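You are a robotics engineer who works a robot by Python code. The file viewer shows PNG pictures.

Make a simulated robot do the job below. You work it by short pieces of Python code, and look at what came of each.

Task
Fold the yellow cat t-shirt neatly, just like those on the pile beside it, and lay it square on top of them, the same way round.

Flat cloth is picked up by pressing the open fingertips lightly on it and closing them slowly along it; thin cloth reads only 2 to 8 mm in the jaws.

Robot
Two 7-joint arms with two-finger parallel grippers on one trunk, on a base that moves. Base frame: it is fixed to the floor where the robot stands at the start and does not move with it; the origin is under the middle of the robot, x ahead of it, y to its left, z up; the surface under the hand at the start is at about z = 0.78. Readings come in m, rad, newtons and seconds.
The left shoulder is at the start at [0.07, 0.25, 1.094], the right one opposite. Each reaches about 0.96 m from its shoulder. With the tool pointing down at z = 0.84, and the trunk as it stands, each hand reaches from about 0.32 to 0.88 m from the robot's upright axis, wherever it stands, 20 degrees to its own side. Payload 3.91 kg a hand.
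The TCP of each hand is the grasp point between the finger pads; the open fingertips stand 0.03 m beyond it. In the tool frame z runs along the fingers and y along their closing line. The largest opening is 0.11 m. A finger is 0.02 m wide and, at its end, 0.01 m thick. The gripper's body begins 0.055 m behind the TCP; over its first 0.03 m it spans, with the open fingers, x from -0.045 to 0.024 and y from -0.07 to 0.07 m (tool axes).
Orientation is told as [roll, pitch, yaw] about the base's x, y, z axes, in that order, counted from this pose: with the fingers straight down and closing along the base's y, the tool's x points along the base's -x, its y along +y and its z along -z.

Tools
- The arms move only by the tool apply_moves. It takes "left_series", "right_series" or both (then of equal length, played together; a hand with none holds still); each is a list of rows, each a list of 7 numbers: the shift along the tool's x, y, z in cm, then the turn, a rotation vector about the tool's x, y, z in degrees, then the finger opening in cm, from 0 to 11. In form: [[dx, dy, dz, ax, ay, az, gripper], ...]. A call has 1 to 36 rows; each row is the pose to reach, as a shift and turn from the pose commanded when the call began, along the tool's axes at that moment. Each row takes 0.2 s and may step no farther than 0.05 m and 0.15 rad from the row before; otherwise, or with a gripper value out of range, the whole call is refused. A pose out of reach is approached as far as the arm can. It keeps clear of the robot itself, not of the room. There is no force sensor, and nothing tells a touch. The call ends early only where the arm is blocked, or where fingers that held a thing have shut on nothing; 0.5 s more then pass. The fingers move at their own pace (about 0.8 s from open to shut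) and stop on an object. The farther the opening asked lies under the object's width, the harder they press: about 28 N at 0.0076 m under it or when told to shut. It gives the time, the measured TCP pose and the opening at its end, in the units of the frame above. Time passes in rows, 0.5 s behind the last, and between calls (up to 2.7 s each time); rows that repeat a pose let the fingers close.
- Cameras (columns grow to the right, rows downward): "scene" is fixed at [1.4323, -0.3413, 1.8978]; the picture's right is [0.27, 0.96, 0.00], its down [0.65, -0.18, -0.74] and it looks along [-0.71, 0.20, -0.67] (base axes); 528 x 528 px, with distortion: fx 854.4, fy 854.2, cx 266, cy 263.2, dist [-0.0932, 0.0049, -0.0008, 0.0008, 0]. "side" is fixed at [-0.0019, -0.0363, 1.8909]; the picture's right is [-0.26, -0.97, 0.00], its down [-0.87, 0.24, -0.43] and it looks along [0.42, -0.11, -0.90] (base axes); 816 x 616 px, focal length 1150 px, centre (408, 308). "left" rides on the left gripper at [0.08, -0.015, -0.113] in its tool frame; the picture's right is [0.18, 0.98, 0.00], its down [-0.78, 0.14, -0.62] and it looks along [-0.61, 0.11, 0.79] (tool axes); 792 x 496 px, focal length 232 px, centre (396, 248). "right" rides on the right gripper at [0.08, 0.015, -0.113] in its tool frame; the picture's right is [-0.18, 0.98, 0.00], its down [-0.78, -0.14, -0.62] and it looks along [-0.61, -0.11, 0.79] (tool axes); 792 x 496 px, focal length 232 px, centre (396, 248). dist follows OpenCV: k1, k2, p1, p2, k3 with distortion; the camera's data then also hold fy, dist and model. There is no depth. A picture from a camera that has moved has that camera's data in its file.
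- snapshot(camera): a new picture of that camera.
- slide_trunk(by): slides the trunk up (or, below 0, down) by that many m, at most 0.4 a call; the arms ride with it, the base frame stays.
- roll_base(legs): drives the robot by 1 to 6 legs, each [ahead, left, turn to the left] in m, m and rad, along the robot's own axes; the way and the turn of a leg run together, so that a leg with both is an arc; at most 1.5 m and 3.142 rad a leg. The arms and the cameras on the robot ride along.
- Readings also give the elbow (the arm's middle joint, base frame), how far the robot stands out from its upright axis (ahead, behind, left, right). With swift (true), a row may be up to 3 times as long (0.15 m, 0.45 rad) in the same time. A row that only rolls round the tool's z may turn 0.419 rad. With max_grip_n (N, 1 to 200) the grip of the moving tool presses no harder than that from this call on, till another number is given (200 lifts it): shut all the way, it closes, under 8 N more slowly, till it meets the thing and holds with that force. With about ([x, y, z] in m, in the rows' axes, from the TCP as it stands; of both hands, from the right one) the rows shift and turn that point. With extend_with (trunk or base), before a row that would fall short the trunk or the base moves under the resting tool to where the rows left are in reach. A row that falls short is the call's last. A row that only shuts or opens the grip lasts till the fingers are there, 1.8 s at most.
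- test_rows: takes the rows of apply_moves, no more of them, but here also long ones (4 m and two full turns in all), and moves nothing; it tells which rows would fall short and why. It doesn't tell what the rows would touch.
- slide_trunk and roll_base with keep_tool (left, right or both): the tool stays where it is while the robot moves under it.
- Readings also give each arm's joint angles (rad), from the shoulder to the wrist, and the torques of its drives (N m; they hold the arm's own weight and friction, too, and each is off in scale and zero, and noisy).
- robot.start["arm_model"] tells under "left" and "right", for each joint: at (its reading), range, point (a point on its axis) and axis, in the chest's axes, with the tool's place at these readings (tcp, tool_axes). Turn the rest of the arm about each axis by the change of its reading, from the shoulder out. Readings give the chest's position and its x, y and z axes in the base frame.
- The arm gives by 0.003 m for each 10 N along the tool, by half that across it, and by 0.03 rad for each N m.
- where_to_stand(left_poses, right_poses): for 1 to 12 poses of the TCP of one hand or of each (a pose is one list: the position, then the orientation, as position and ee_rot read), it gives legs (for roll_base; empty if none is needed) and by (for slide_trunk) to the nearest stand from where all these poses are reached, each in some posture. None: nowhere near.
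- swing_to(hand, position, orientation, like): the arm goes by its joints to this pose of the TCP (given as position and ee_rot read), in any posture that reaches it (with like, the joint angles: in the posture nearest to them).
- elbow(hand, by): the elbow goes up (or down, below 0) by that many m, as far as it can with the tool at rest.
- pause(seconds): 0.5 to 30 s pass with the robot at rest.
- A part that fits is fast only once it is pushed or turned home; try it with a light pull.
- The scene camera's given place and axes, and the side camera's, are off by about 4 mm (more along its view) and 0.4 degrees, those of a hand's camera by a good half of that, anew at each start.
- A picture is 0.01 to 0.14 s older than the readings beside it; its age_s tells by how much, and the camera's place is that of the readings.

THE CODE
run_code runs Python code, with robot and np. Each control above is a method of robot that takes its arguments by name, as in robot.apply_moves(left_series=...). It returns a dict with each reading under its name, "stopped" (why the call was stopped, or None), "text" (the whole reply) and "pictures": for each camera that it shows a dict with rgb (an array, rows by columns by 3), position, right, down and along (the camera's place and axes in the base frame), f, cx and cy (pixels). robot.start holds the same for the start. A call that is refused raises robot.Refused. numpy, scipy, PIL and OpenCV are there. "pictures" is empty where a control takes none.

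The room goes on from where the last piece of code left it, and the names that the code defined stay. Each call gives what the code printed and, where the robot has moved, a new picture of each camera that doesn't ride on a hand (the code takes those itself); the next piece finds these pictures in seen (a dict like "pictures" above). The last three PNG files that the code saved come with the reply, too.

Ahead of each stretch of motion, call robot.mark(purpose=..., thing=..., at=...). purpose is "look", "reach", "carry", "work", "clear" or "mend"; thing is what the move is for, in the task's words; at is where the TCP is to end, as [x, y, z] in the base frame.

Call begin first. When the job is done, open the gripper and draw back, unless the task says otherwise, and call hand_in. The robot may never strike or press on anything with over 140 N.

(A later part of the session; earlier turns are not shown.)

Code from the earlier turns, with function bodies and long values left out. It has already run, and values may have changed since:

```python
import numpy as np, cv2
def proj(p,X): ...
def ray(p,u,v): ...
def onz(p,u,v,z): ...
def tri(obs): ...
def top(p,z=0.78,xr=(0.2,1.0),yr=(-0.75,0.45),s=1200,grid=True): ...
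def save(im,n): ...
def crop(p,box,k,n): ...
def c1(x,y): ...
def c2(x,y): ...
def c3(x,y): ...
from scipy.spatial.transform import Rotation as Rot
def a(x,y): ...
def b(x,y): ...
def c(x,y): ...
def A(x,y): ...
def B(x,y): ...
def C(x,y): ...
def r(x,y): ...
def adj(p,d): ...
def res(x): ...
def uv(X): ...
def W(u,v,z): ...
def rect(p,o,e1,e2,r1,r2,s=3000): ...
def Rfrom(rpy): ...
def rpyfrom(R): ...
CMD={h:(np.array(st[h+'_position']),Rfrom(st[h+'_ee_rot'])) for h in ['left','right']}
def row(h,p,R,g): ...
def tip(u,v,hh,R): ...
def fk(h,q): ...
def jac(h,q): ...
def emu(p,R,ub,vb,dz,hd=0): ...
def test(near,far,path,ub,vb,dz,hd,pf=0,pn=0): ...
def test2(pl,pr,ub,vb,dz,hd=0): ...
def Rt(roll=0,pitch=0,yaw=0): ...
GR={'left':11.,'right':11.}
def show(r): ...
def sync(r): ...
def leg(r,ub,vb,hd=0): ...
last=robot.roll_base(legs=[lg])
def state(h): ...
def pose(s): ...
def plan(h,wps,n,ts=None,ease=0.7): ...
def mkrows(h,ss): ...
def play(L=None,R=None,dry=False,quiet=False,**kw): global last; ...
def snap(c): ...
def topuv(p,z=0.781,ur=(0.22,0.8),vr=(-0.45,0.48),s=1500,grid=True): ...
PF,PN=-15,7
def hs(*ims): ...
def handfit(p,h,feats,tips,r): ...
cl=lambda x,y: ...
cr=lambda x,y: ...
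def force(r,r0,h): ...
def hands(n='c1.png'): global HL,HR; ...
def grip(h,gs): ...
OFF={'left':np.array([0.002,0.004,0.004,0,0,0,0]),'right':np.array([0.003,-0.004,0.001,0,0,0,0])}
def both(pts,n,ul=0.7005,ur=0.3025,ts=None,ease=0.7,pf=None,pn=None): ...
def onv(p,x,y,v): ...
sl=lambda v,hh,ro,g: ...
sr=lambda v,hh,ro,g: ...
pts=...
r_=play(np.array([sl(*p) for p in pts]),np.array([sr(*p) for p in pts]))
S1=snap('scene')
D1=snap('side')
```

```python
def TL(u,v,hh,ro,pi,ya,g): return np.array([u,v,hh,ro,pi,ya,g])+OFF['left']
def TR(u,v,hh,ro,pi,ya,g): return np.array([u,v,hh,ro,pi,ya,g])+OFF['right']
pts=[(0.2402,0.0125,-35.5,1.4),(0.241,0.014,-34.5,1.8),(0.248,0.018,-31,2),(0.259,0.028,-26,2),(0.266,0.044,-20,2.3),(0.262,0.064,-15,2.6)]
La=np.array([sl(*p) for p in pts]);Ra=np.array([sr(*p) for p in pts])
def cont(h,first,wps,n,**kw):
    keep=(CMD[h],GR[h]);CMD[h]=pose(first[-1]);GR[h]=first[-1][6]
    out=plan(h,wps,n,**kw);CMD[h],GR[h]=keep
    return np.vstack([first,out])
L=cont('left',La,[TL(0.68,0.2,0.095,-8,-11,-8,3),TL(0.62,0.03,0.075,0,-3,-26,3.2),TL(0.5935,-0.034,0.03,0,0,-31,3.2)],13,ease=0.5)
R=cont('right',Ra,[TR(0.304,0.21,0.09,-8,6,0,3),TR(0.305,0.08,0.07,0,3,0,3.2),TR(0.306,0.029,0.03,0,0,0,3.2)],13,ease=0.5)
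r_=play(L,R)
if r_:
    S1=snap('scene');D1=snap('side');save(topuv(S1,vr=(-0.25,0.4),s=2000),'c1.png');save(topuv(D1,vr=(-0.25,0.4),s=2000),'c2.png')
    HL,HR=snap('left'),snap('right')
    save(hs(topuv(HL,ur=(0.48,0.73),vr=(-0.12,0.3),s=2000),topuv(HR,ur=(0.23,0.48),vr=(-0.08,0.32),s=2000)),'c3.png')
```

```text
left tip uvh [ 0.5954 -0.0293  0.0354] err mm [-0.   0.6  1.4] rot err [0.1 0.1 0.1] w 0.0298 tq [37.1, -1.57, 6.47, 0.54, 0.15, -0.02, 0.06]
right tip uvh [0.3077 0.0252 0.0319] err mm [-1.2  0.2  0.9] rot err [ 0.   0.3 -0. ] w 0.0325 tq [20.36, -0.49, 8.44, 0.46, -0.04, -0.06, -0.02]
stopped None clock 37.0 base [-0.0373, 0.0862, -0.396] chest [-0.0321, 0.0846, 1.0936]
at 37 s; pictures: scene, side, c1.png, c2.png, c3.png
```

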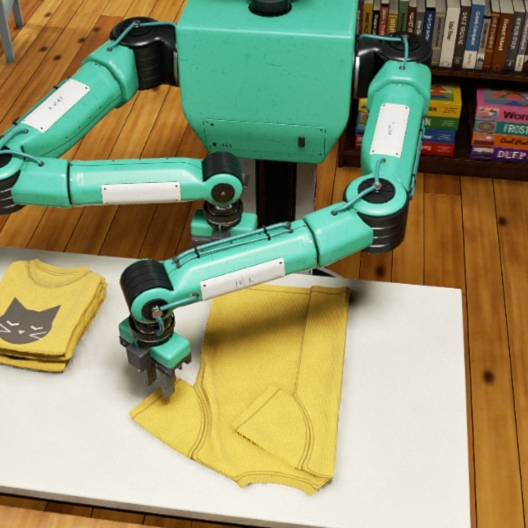

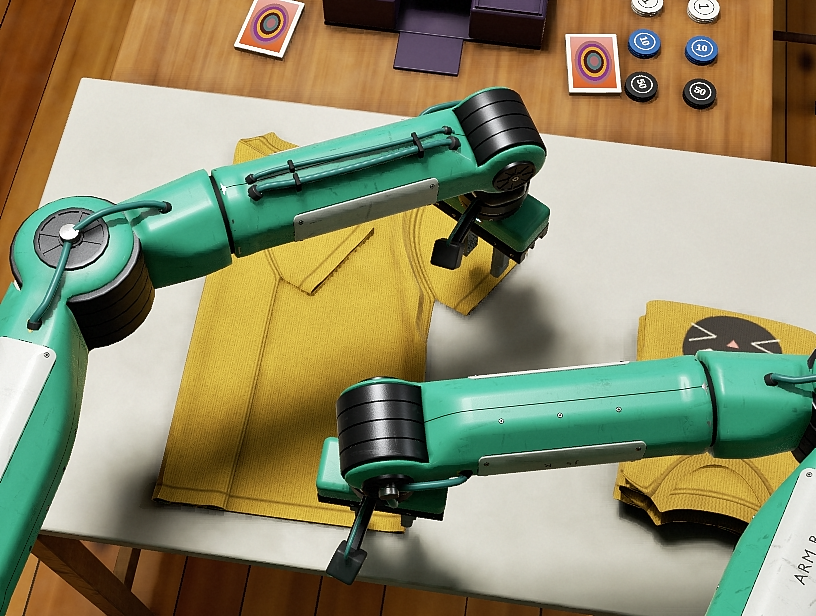

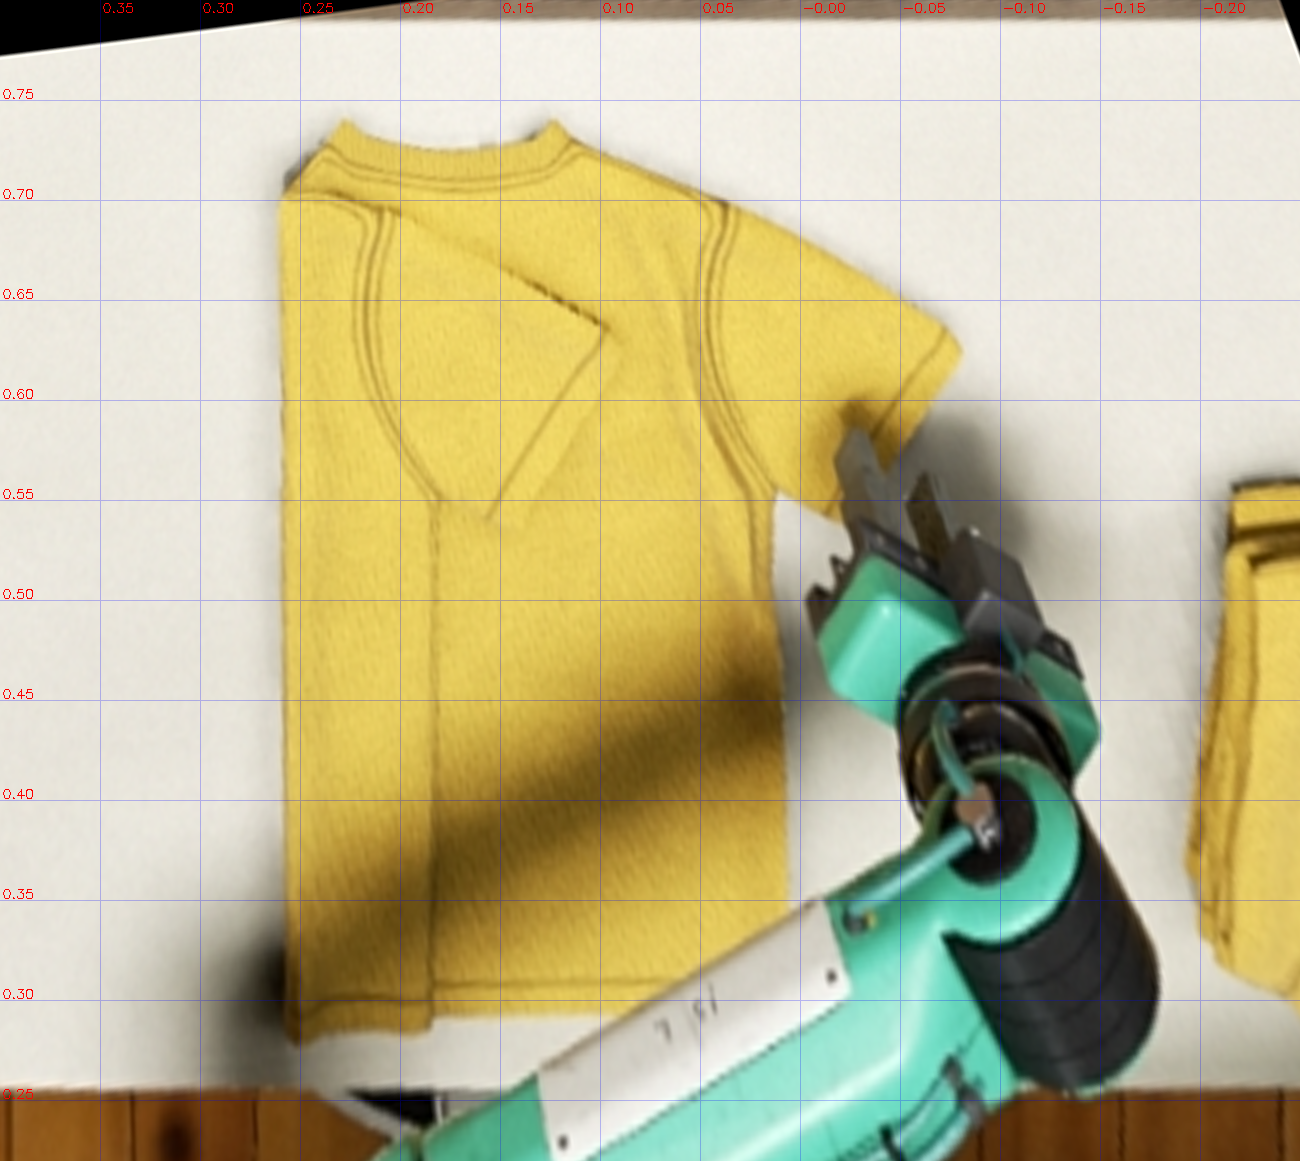

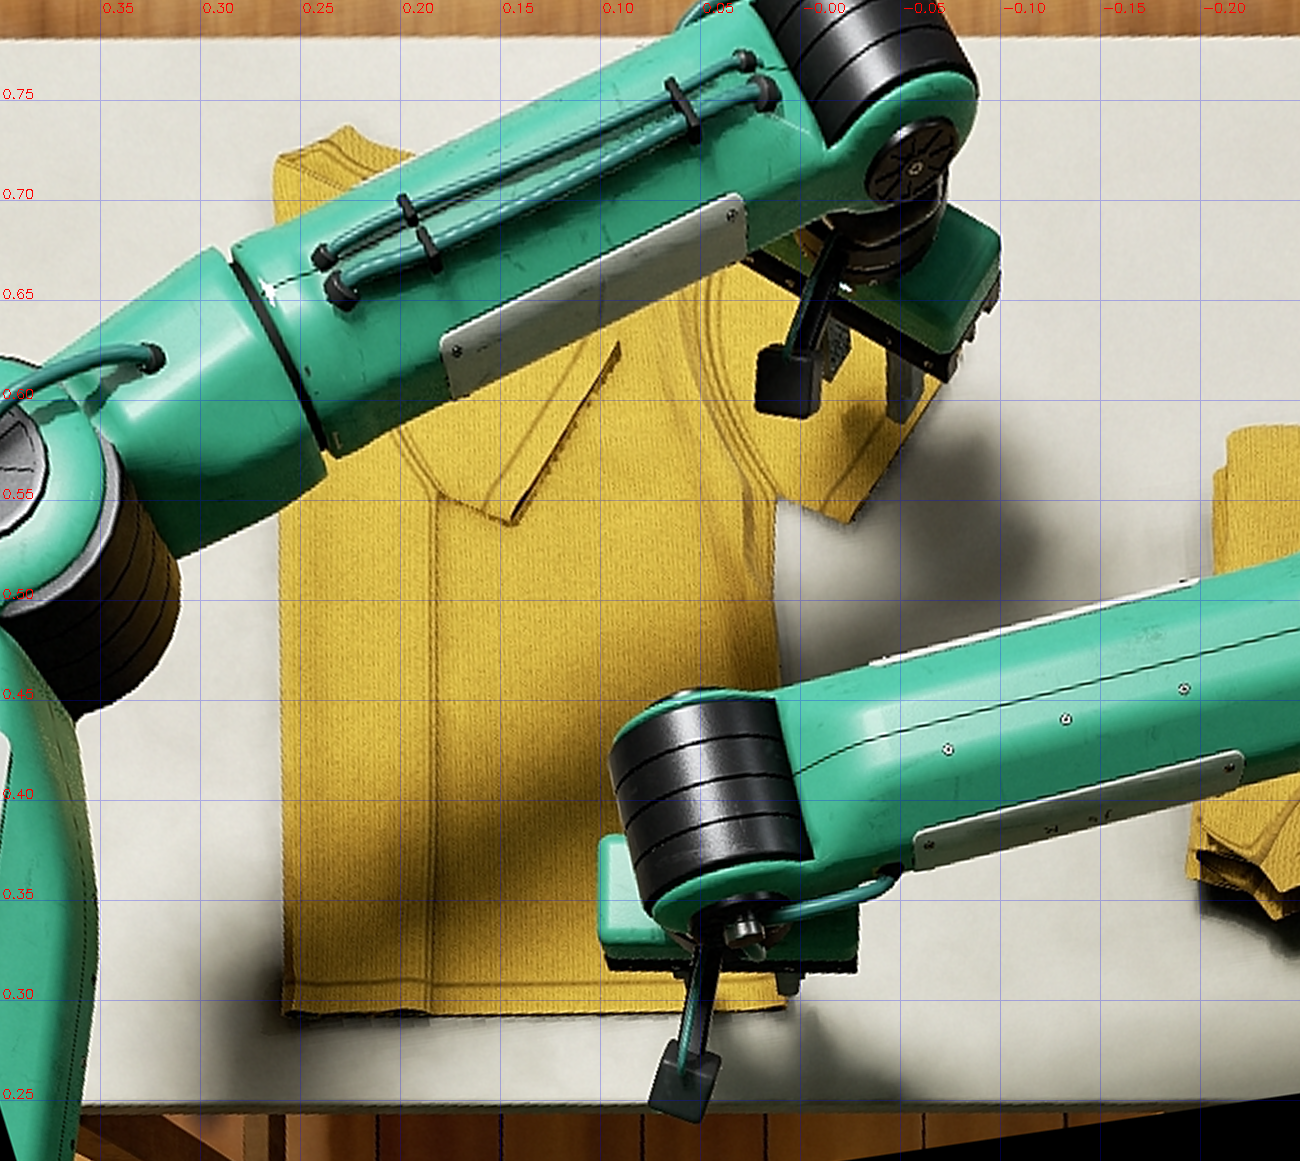

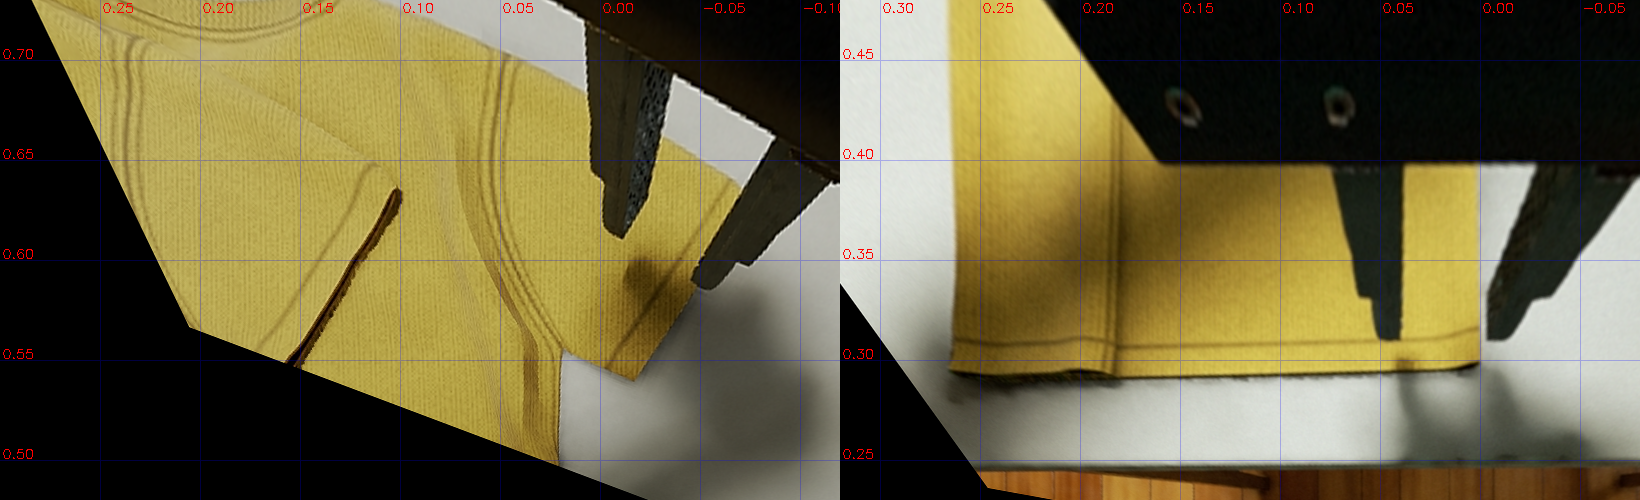

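```python
robot.mark(purpose='reach',thing='yellow cat t-shirt',at=W(0.595,-0.03,0.81).tolist())
free=last
L=plan('left',[(0.5965,-0.028,-0.001,0,0,-31,3.3)],5);R=plan('right',[(0.310,0.026,-0.003,0,0,0,3.2)],5)
play(L,R);print([force(last,free,h) for h in CMD]);hands()
```

```text
left tip uvh [ 0.5958 -0.0276  0.0022] err mm [-0.7  0.4  3.2] rot err [ 0.1 -0.1 -0. ] w 0.0328 tq [33.99, -1.93, 5.13, 1.02, 0.27, -0.1, 0.09]
right tip uvh [3.09e-01 2.66e-02 2.00e-04] err mm [-1.   0.5  3.2] rot err [ 0.2 -0.1  0.1] w 0.0315 tq [17.68, 0.26, 5.89, 0.03, -0.19, -0.04, -0.09]
stopped None clock 38.7 base [-0.0373, 0.0863, -0.396] chest [-0.033, 0.0846, 1.0937]
[array([ 2.1, -0.2,  4.2]), array([0.5, 1.4, 7.6])]
at 39 s; pictures: scene, side, c1.png
```

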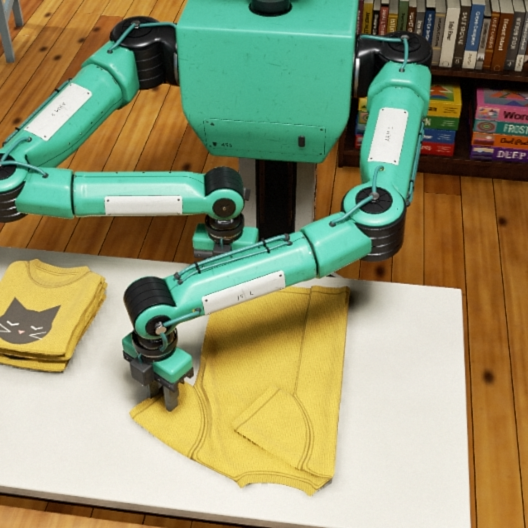

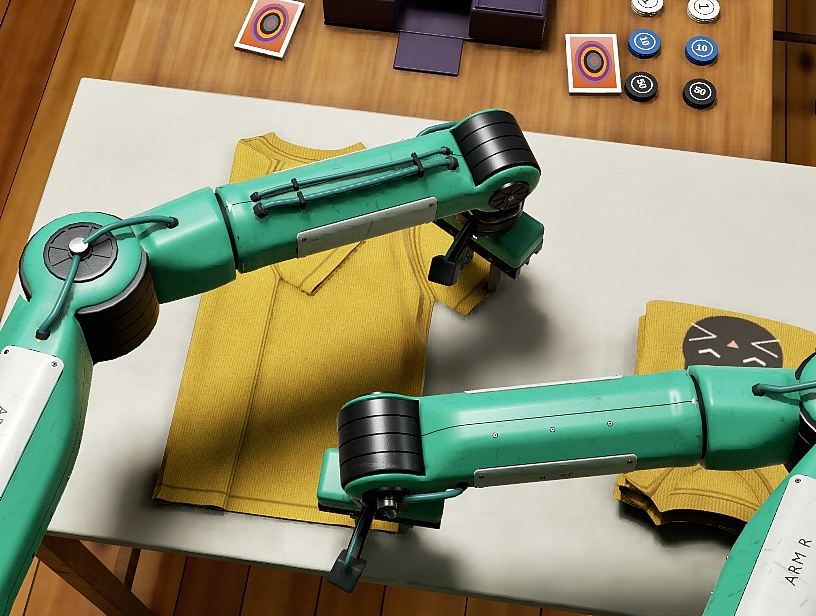

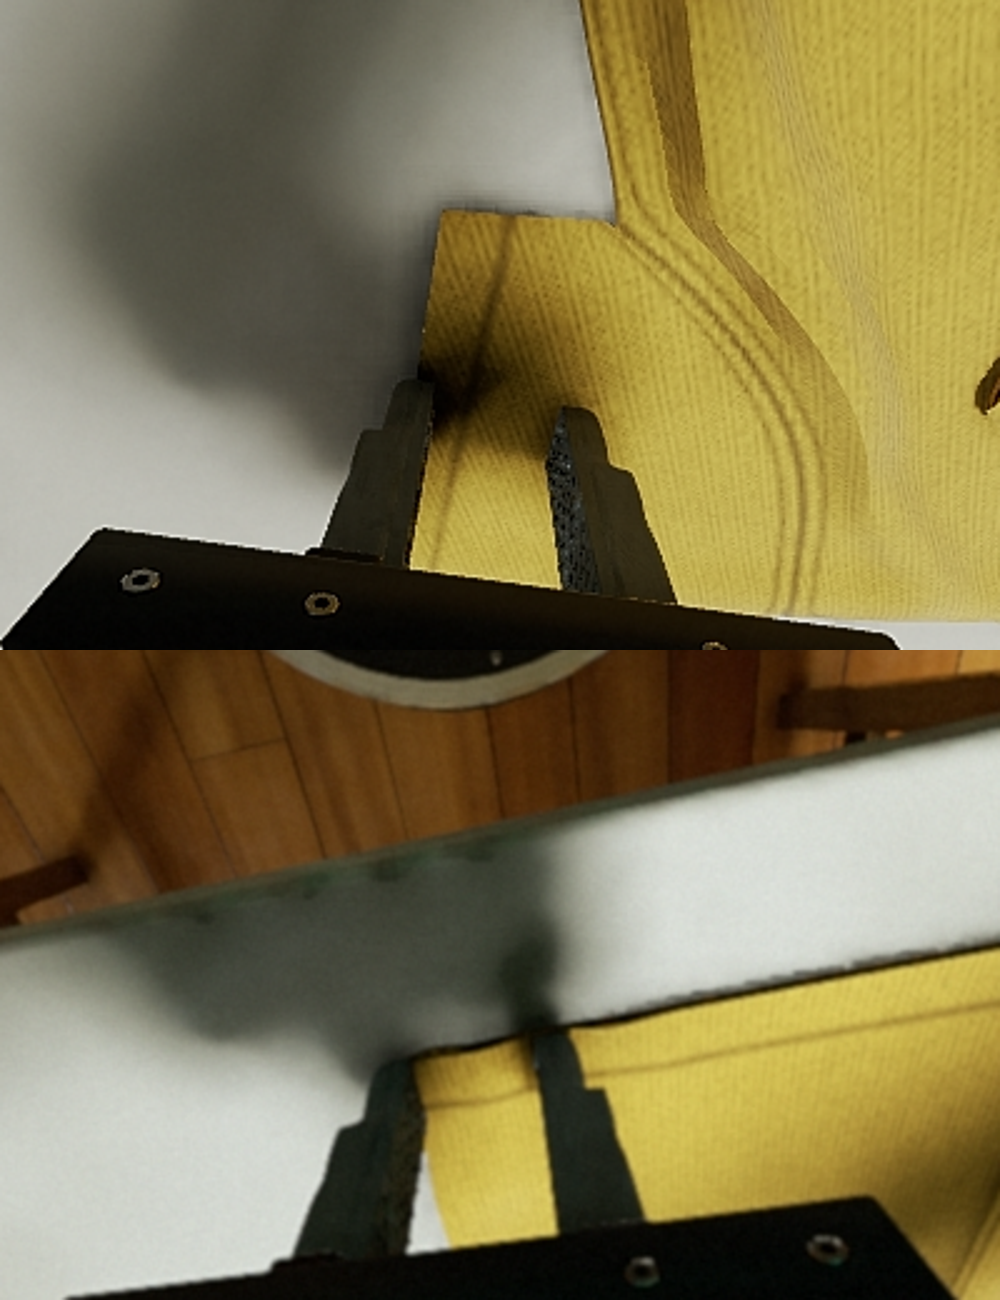

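```python
def closing(h,n,dirv,dz=0,gend=0.35):
    s=state(h);g0=s[6];out=[]
    for i in range(1,n+1):
        g=g0+(gend-g0)*i/n;t=s.copy();t[:2]+=np.array(dirv)*(g0-g)/200;t[2]+=dz;t[6]=g if i<n else 0;out.append(t)
    out.append(out[-1]);return np.array(out)
play(closing('left',7,(0.515,0.857),-0.0008),closing('right',7,(0,1)));print([force(last,free,h) for h in CMD]);hands()
```

```text
left tip uvh [ 0.6028 -0.0154  0.002 ] err mm [-1.3 -0.   3.8] rot err [-0.1 -0.1 -0.1] w 0.0073 tq [33.21, 0.19, 4.36, 0.0, -0.26, -0.1, 0.11]
right tip uvh [3.087e-01 4.070e-02 3.000e-04] err mm [-1.2  0.5  3.3] rot err [0.1 0.1 0.2] w 0.0032 tq [17.18, -0.45, 6.05, 1.25, -0.02, -0.31, 0.02]
stopped None clock 40.8 base [-0.0372, 0.0863, -0.396] chest [-0.0332, 0.0846, 1.094]
[array([ 0.6, -2.6,  5.9]), array([3.4, 1.1, 6.2])]
at 41 s; pictures: scene, side, c1.png
```

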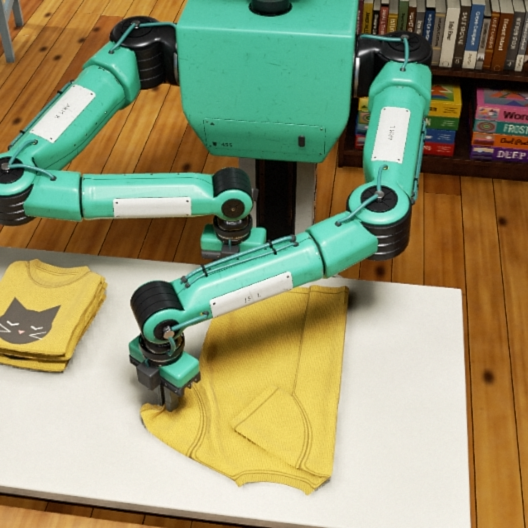

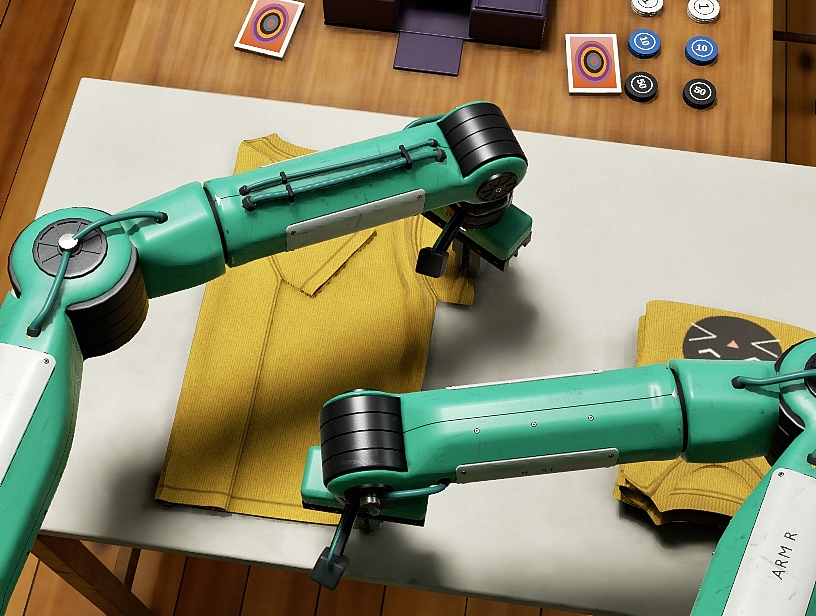

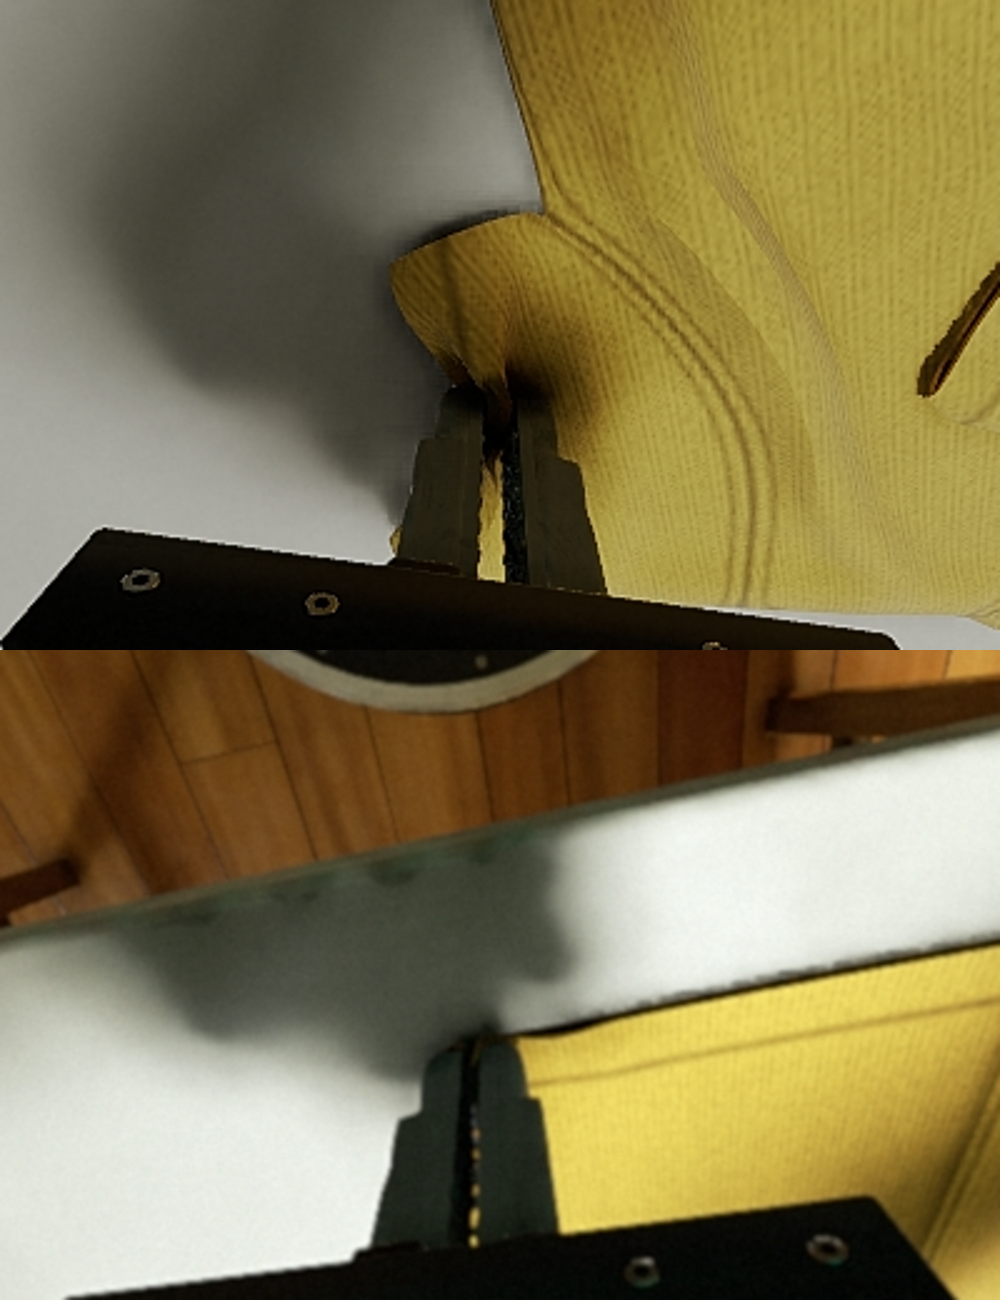

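```python
robot.mark(purpose='work',thing='yellow cat t-shirt',at=W(0.59,0.2,0.825).tolist())
L=plan('left',[TL(0.602,-0.004,0.042,-4,-10,-26,0),TL(0.602,0.035,0.078,-9,-20,-14,0),TL(0.602,0.087,0.094,-15,-24,2,0),TL(0.602,0.14,0.078,-22,-21,18,0),TL(0.602,0.174,0.045,-27,-17,27,0),TL(0.602,0.185,0.022,-29,-15,30,0)],18,ts=np.arange(1,7))
R=plan('right',[TR(0.306,0.05,0.018,-6,0,0,0),TR(0.306,0.065,0.033,-13,0,0,0),TR(0.306,0.086,0.04,-21,0,0,0),TR(0.306,0.106,0.036,-29,0,0,0),TR(0.306,0.119,0.026,-35,0,0,0),TR(0.306,0.124,0.017,-38,0,0,0)],18,ts=np.arange(1,7))
def views(vr=(-0.1,0.35),ur=(0.24,0.78)):
    global S1,D1
    S1=snap('scene');D1=snap('side');save(hs(topuv(S1,z=0.785,ur=ur,vr=vr,s=2000),topuv(D1,z=0.785,ur=ur,vr=vr,s=2000)),'c2.png')
if play(L,R): hands();views()
```

```text
Traceback (most recent call last):
  File "code30", line 8, in <module>
    if play(L,R): hands();views()
       ~~~~^^^^^
  File "code13", line 26, in play
    last=robot.apply_moves(**ser,**kw)
Refused: row 8 steps farther than a row can; nothing moved
at 41 s; pictures: scene, side
```

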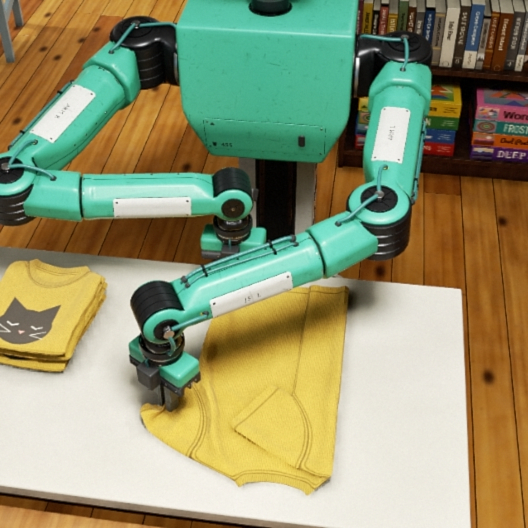

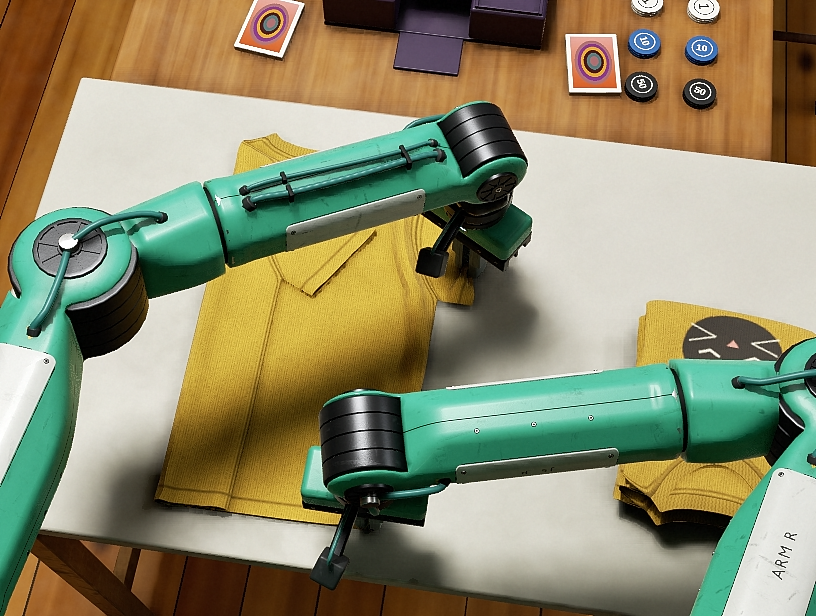

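```python
L=plan('left',[TL(0.602,-0.004,0.042,-4,-10,-26,0),TL(0.602,0.035,0.078,-9,-20,-14,0),TL(0.602,0.087,0.094,-15,-24,2,0),TL(0.602,0.14,0.078,-22,-21,18,0),TL(0.602,0.174,0.045,-27,-17,27,0),TL(0.602,0.185,0.022,-29,-15,30,0)],20,ts=np.arange(1,7),ease=0.35)
R=plan('right',[TR(0.306,0.05,0.018,-6,0,0,0),TR(0.306,0.065,0.033,-13,0,0,0),TR(0.306,0.086,0.04,-21,0,0,0),TR(0.306,0.106,0.036,-29,0,0,0),TR(0.306,0.119,0.026,-35,0,0,0),TR(0.306,0.124,0.017,-38,0,0,0)],20,ts=np.arange(1,7),ease=0.35)
if play(L,R): hands();views()
```

```text
left tip uvh [0.603  0.19   0.0269] err mm [-1.1  0.9  0.9] rot err [-0.1 -0.4  0.1] w 0.0034 tq [32.2, 1.29, 7.84, 2.36, 0.13, 0.41, 0.17]
right tip uvh [0.3081 0.1201 0.0187] err mm [-0.9  0.   0.8] rot err [0.1 0.1 0.2] w 0.0031 tq [20.76, 1.06, 8.46, -1.32, 0.09, 0.41, -0.01]
stopped None clock 46.0 base [-0.0373, 0.0863, -0.396] chest [-0.0317, 0.0866, 1.0925]
at 46 s; pictures: scene, side, c1.png, c2.png
```

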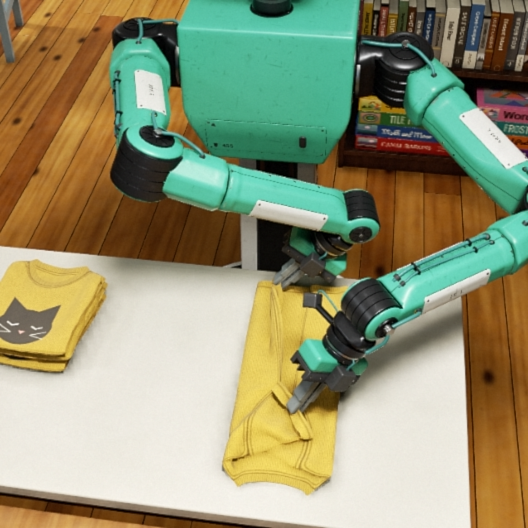

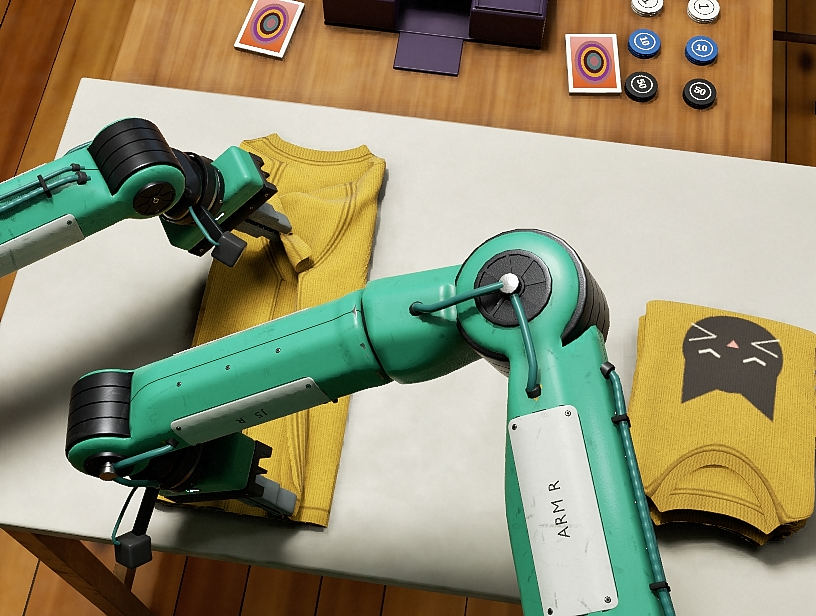

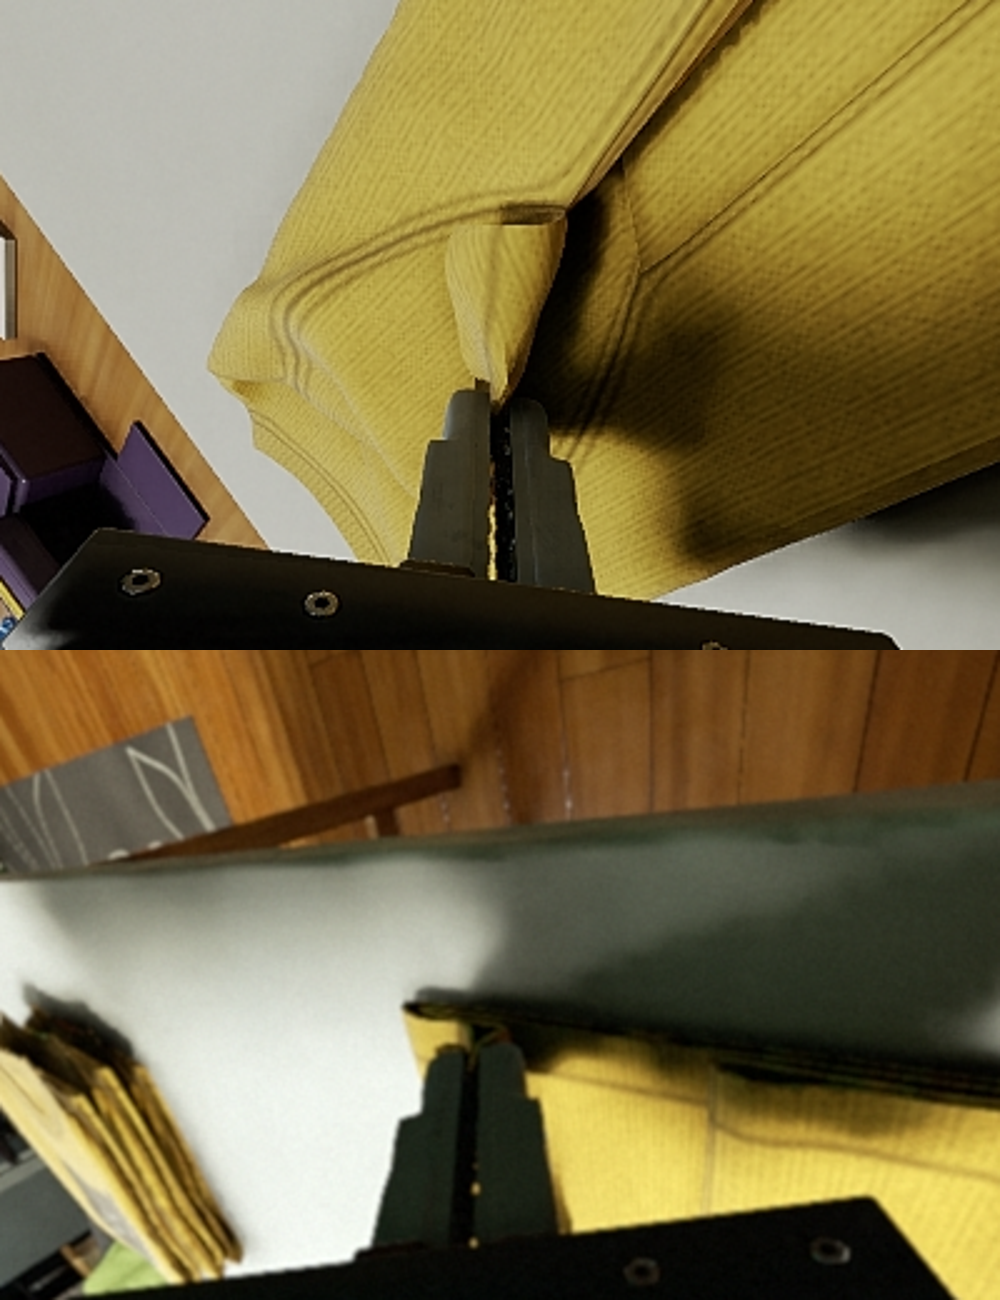

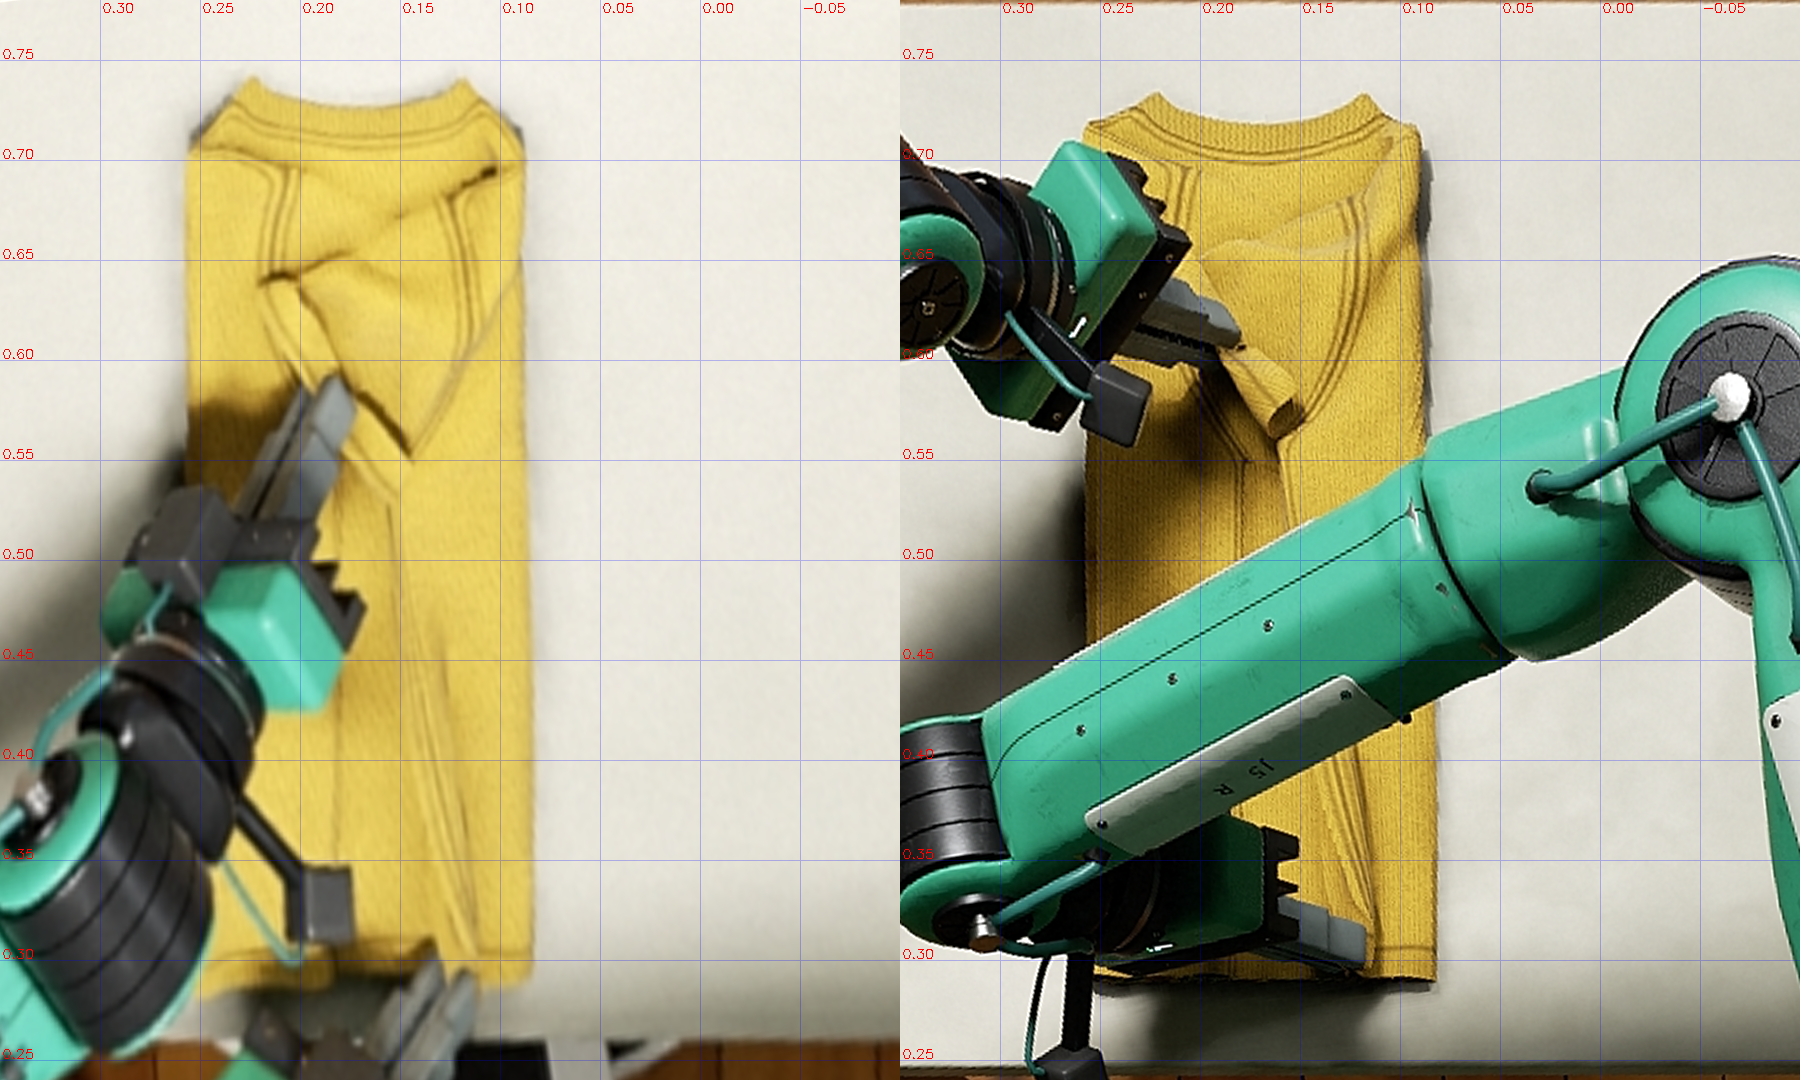

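```python
robot.mark(purpose='clear',thing='yellow cat t-shirt',at=W(0.6,0.24,0.88).tolist())
L=np.array([TL(0.606,0.185,0.02,-30,-15,30,0),TL(0.61,0.184,0.019,-31,-15,30,0),TL(0.61,0.184,0.019,-31,-15,30,1.3),TL(0.609,0.187,0.020,-31,-15,30,1.6),TL(0.605,0.196,0.021,-31,-15,30,1.6),TL(0.599,0.209,0.024,-30,-15,29,1.6),TL(0.594,0.224,0.032,-27,-14,26,1.6),TL(0.594,0.238,0.048,-23,-13,21,1.8),TL(0.6,0.246,0.068,-18,-11,15,2.2),TL(0.61,0.25,0.085,-14,-9,9,2.5)])
R=np.array([TR(0.306,0.123,0.016,-38,0,0,0),TR(0.306,0.122,0.015,-38,0,0,0),TR(0.306,0.122,0.016,-38,0,0,1.3),TR(0.306,0.125,0.017,-38,0,0,1.6),TR(0.306,0.134,0.018,-38,0,0,1.6),TR(0.306,0.148,0.021,-37,0,0,1.6),TR(0.306,0.163,0.029,-33,0,0,1.6),TR(0.308,0.173,0.045,-27,0,2,1.8),TR(0.315,0.172,0.066,-21,0,6,2.2),TR(0.33,0.16,0.085,-15,0,11,2.5)])
if play(L,R): hands();views()
```

```text
Traceback (most recent call last):
  File "code32", line 5, in <module>
    if play(L,R): hands();views()
       ~~~~^^^^^
  File "code13", line 26, in play
    last=robot.apply_moves(**ser,**kw)
Refused: row 9 steps farther than a row can; nothing moved
at 46 s; pictures: scene, side
```

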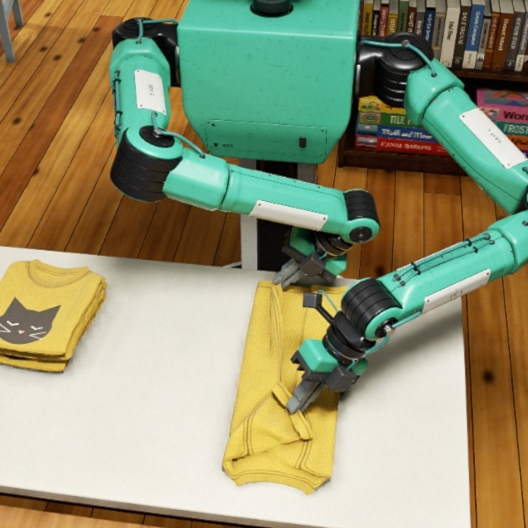

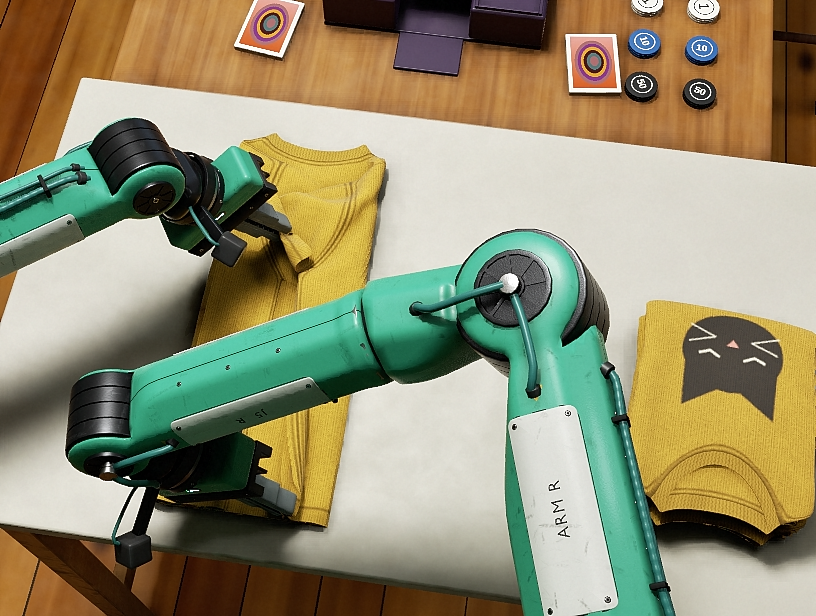

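```python
def steps(h,ss):
    ps=[CMD[h]]+[pose(s) for s in ss]
    return np.array([max(np.linalg.norm(b_[0]-a_[0])/0.048,Rot.from_matrix(a_[1].T@b_[1]).magnitude()/0.145) for a_,b_ in zip(ps,ps[1:])])
def refine(L,R):
    d={h:s for h,s in [('left',L),('right',R)] if s is not None}
    k=np.max([steps(h,s) for h,s in d.items()],axis=0);t=np.r_[0,np.cumsum(np.maximum(k,1))]
    if k.max()<=1: return L,R
    n=int(np.ceil(t[-1]))+0;x=np.linspace(0,t[-1],n+1)[1:]
    o={h:np.stack([np.interp(x,t,c_) for c_ in np.vstack([state(h),s]).T],1) for h,s in d.items()}
    return o.get('left'),o.get('right')
L,R=refine(L,R);print(len(L),steps('left',L).max(),steps('right',R).max(),L[:,6])
L[L[:,6]<1.0,6]=0;R[R[:,6]<1.0,6]=0
if play(L,R): hands();views()
```

```text
11 0.9104928110794208 0.8595687697697929 [0.         0.         0.96647343 1.49737644 1.6        1.6
 1.6        1.66316859 1.8869732  2.22565589 2.5       ]
left tip uvh [0.6113 0.254  0.0904] err mm [-0.7  0.1  1.3] rot err [-0.1 -0.  -0.1] w 0.0253 tq [33.73, 0.72, 7.89, 1.35, 0.11, 0.29, 0.14]
right tip uvh [0.3324 0.1565 0.0865] err mm [-0.6  0.6  0.5] rot err [-0.2  0.  -0.1] w 0.0252 tq [21.29, 0.78, 9.32, -1.49, 0.03, 0.18, 0.02]
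stopped None clock 49.3 base [-0.0373, 0.0863, -0.396] chest [-0.0316, 0.0864, 1.0936]
at 49 s; pictures: scene, side, c1.png, c2.png
```

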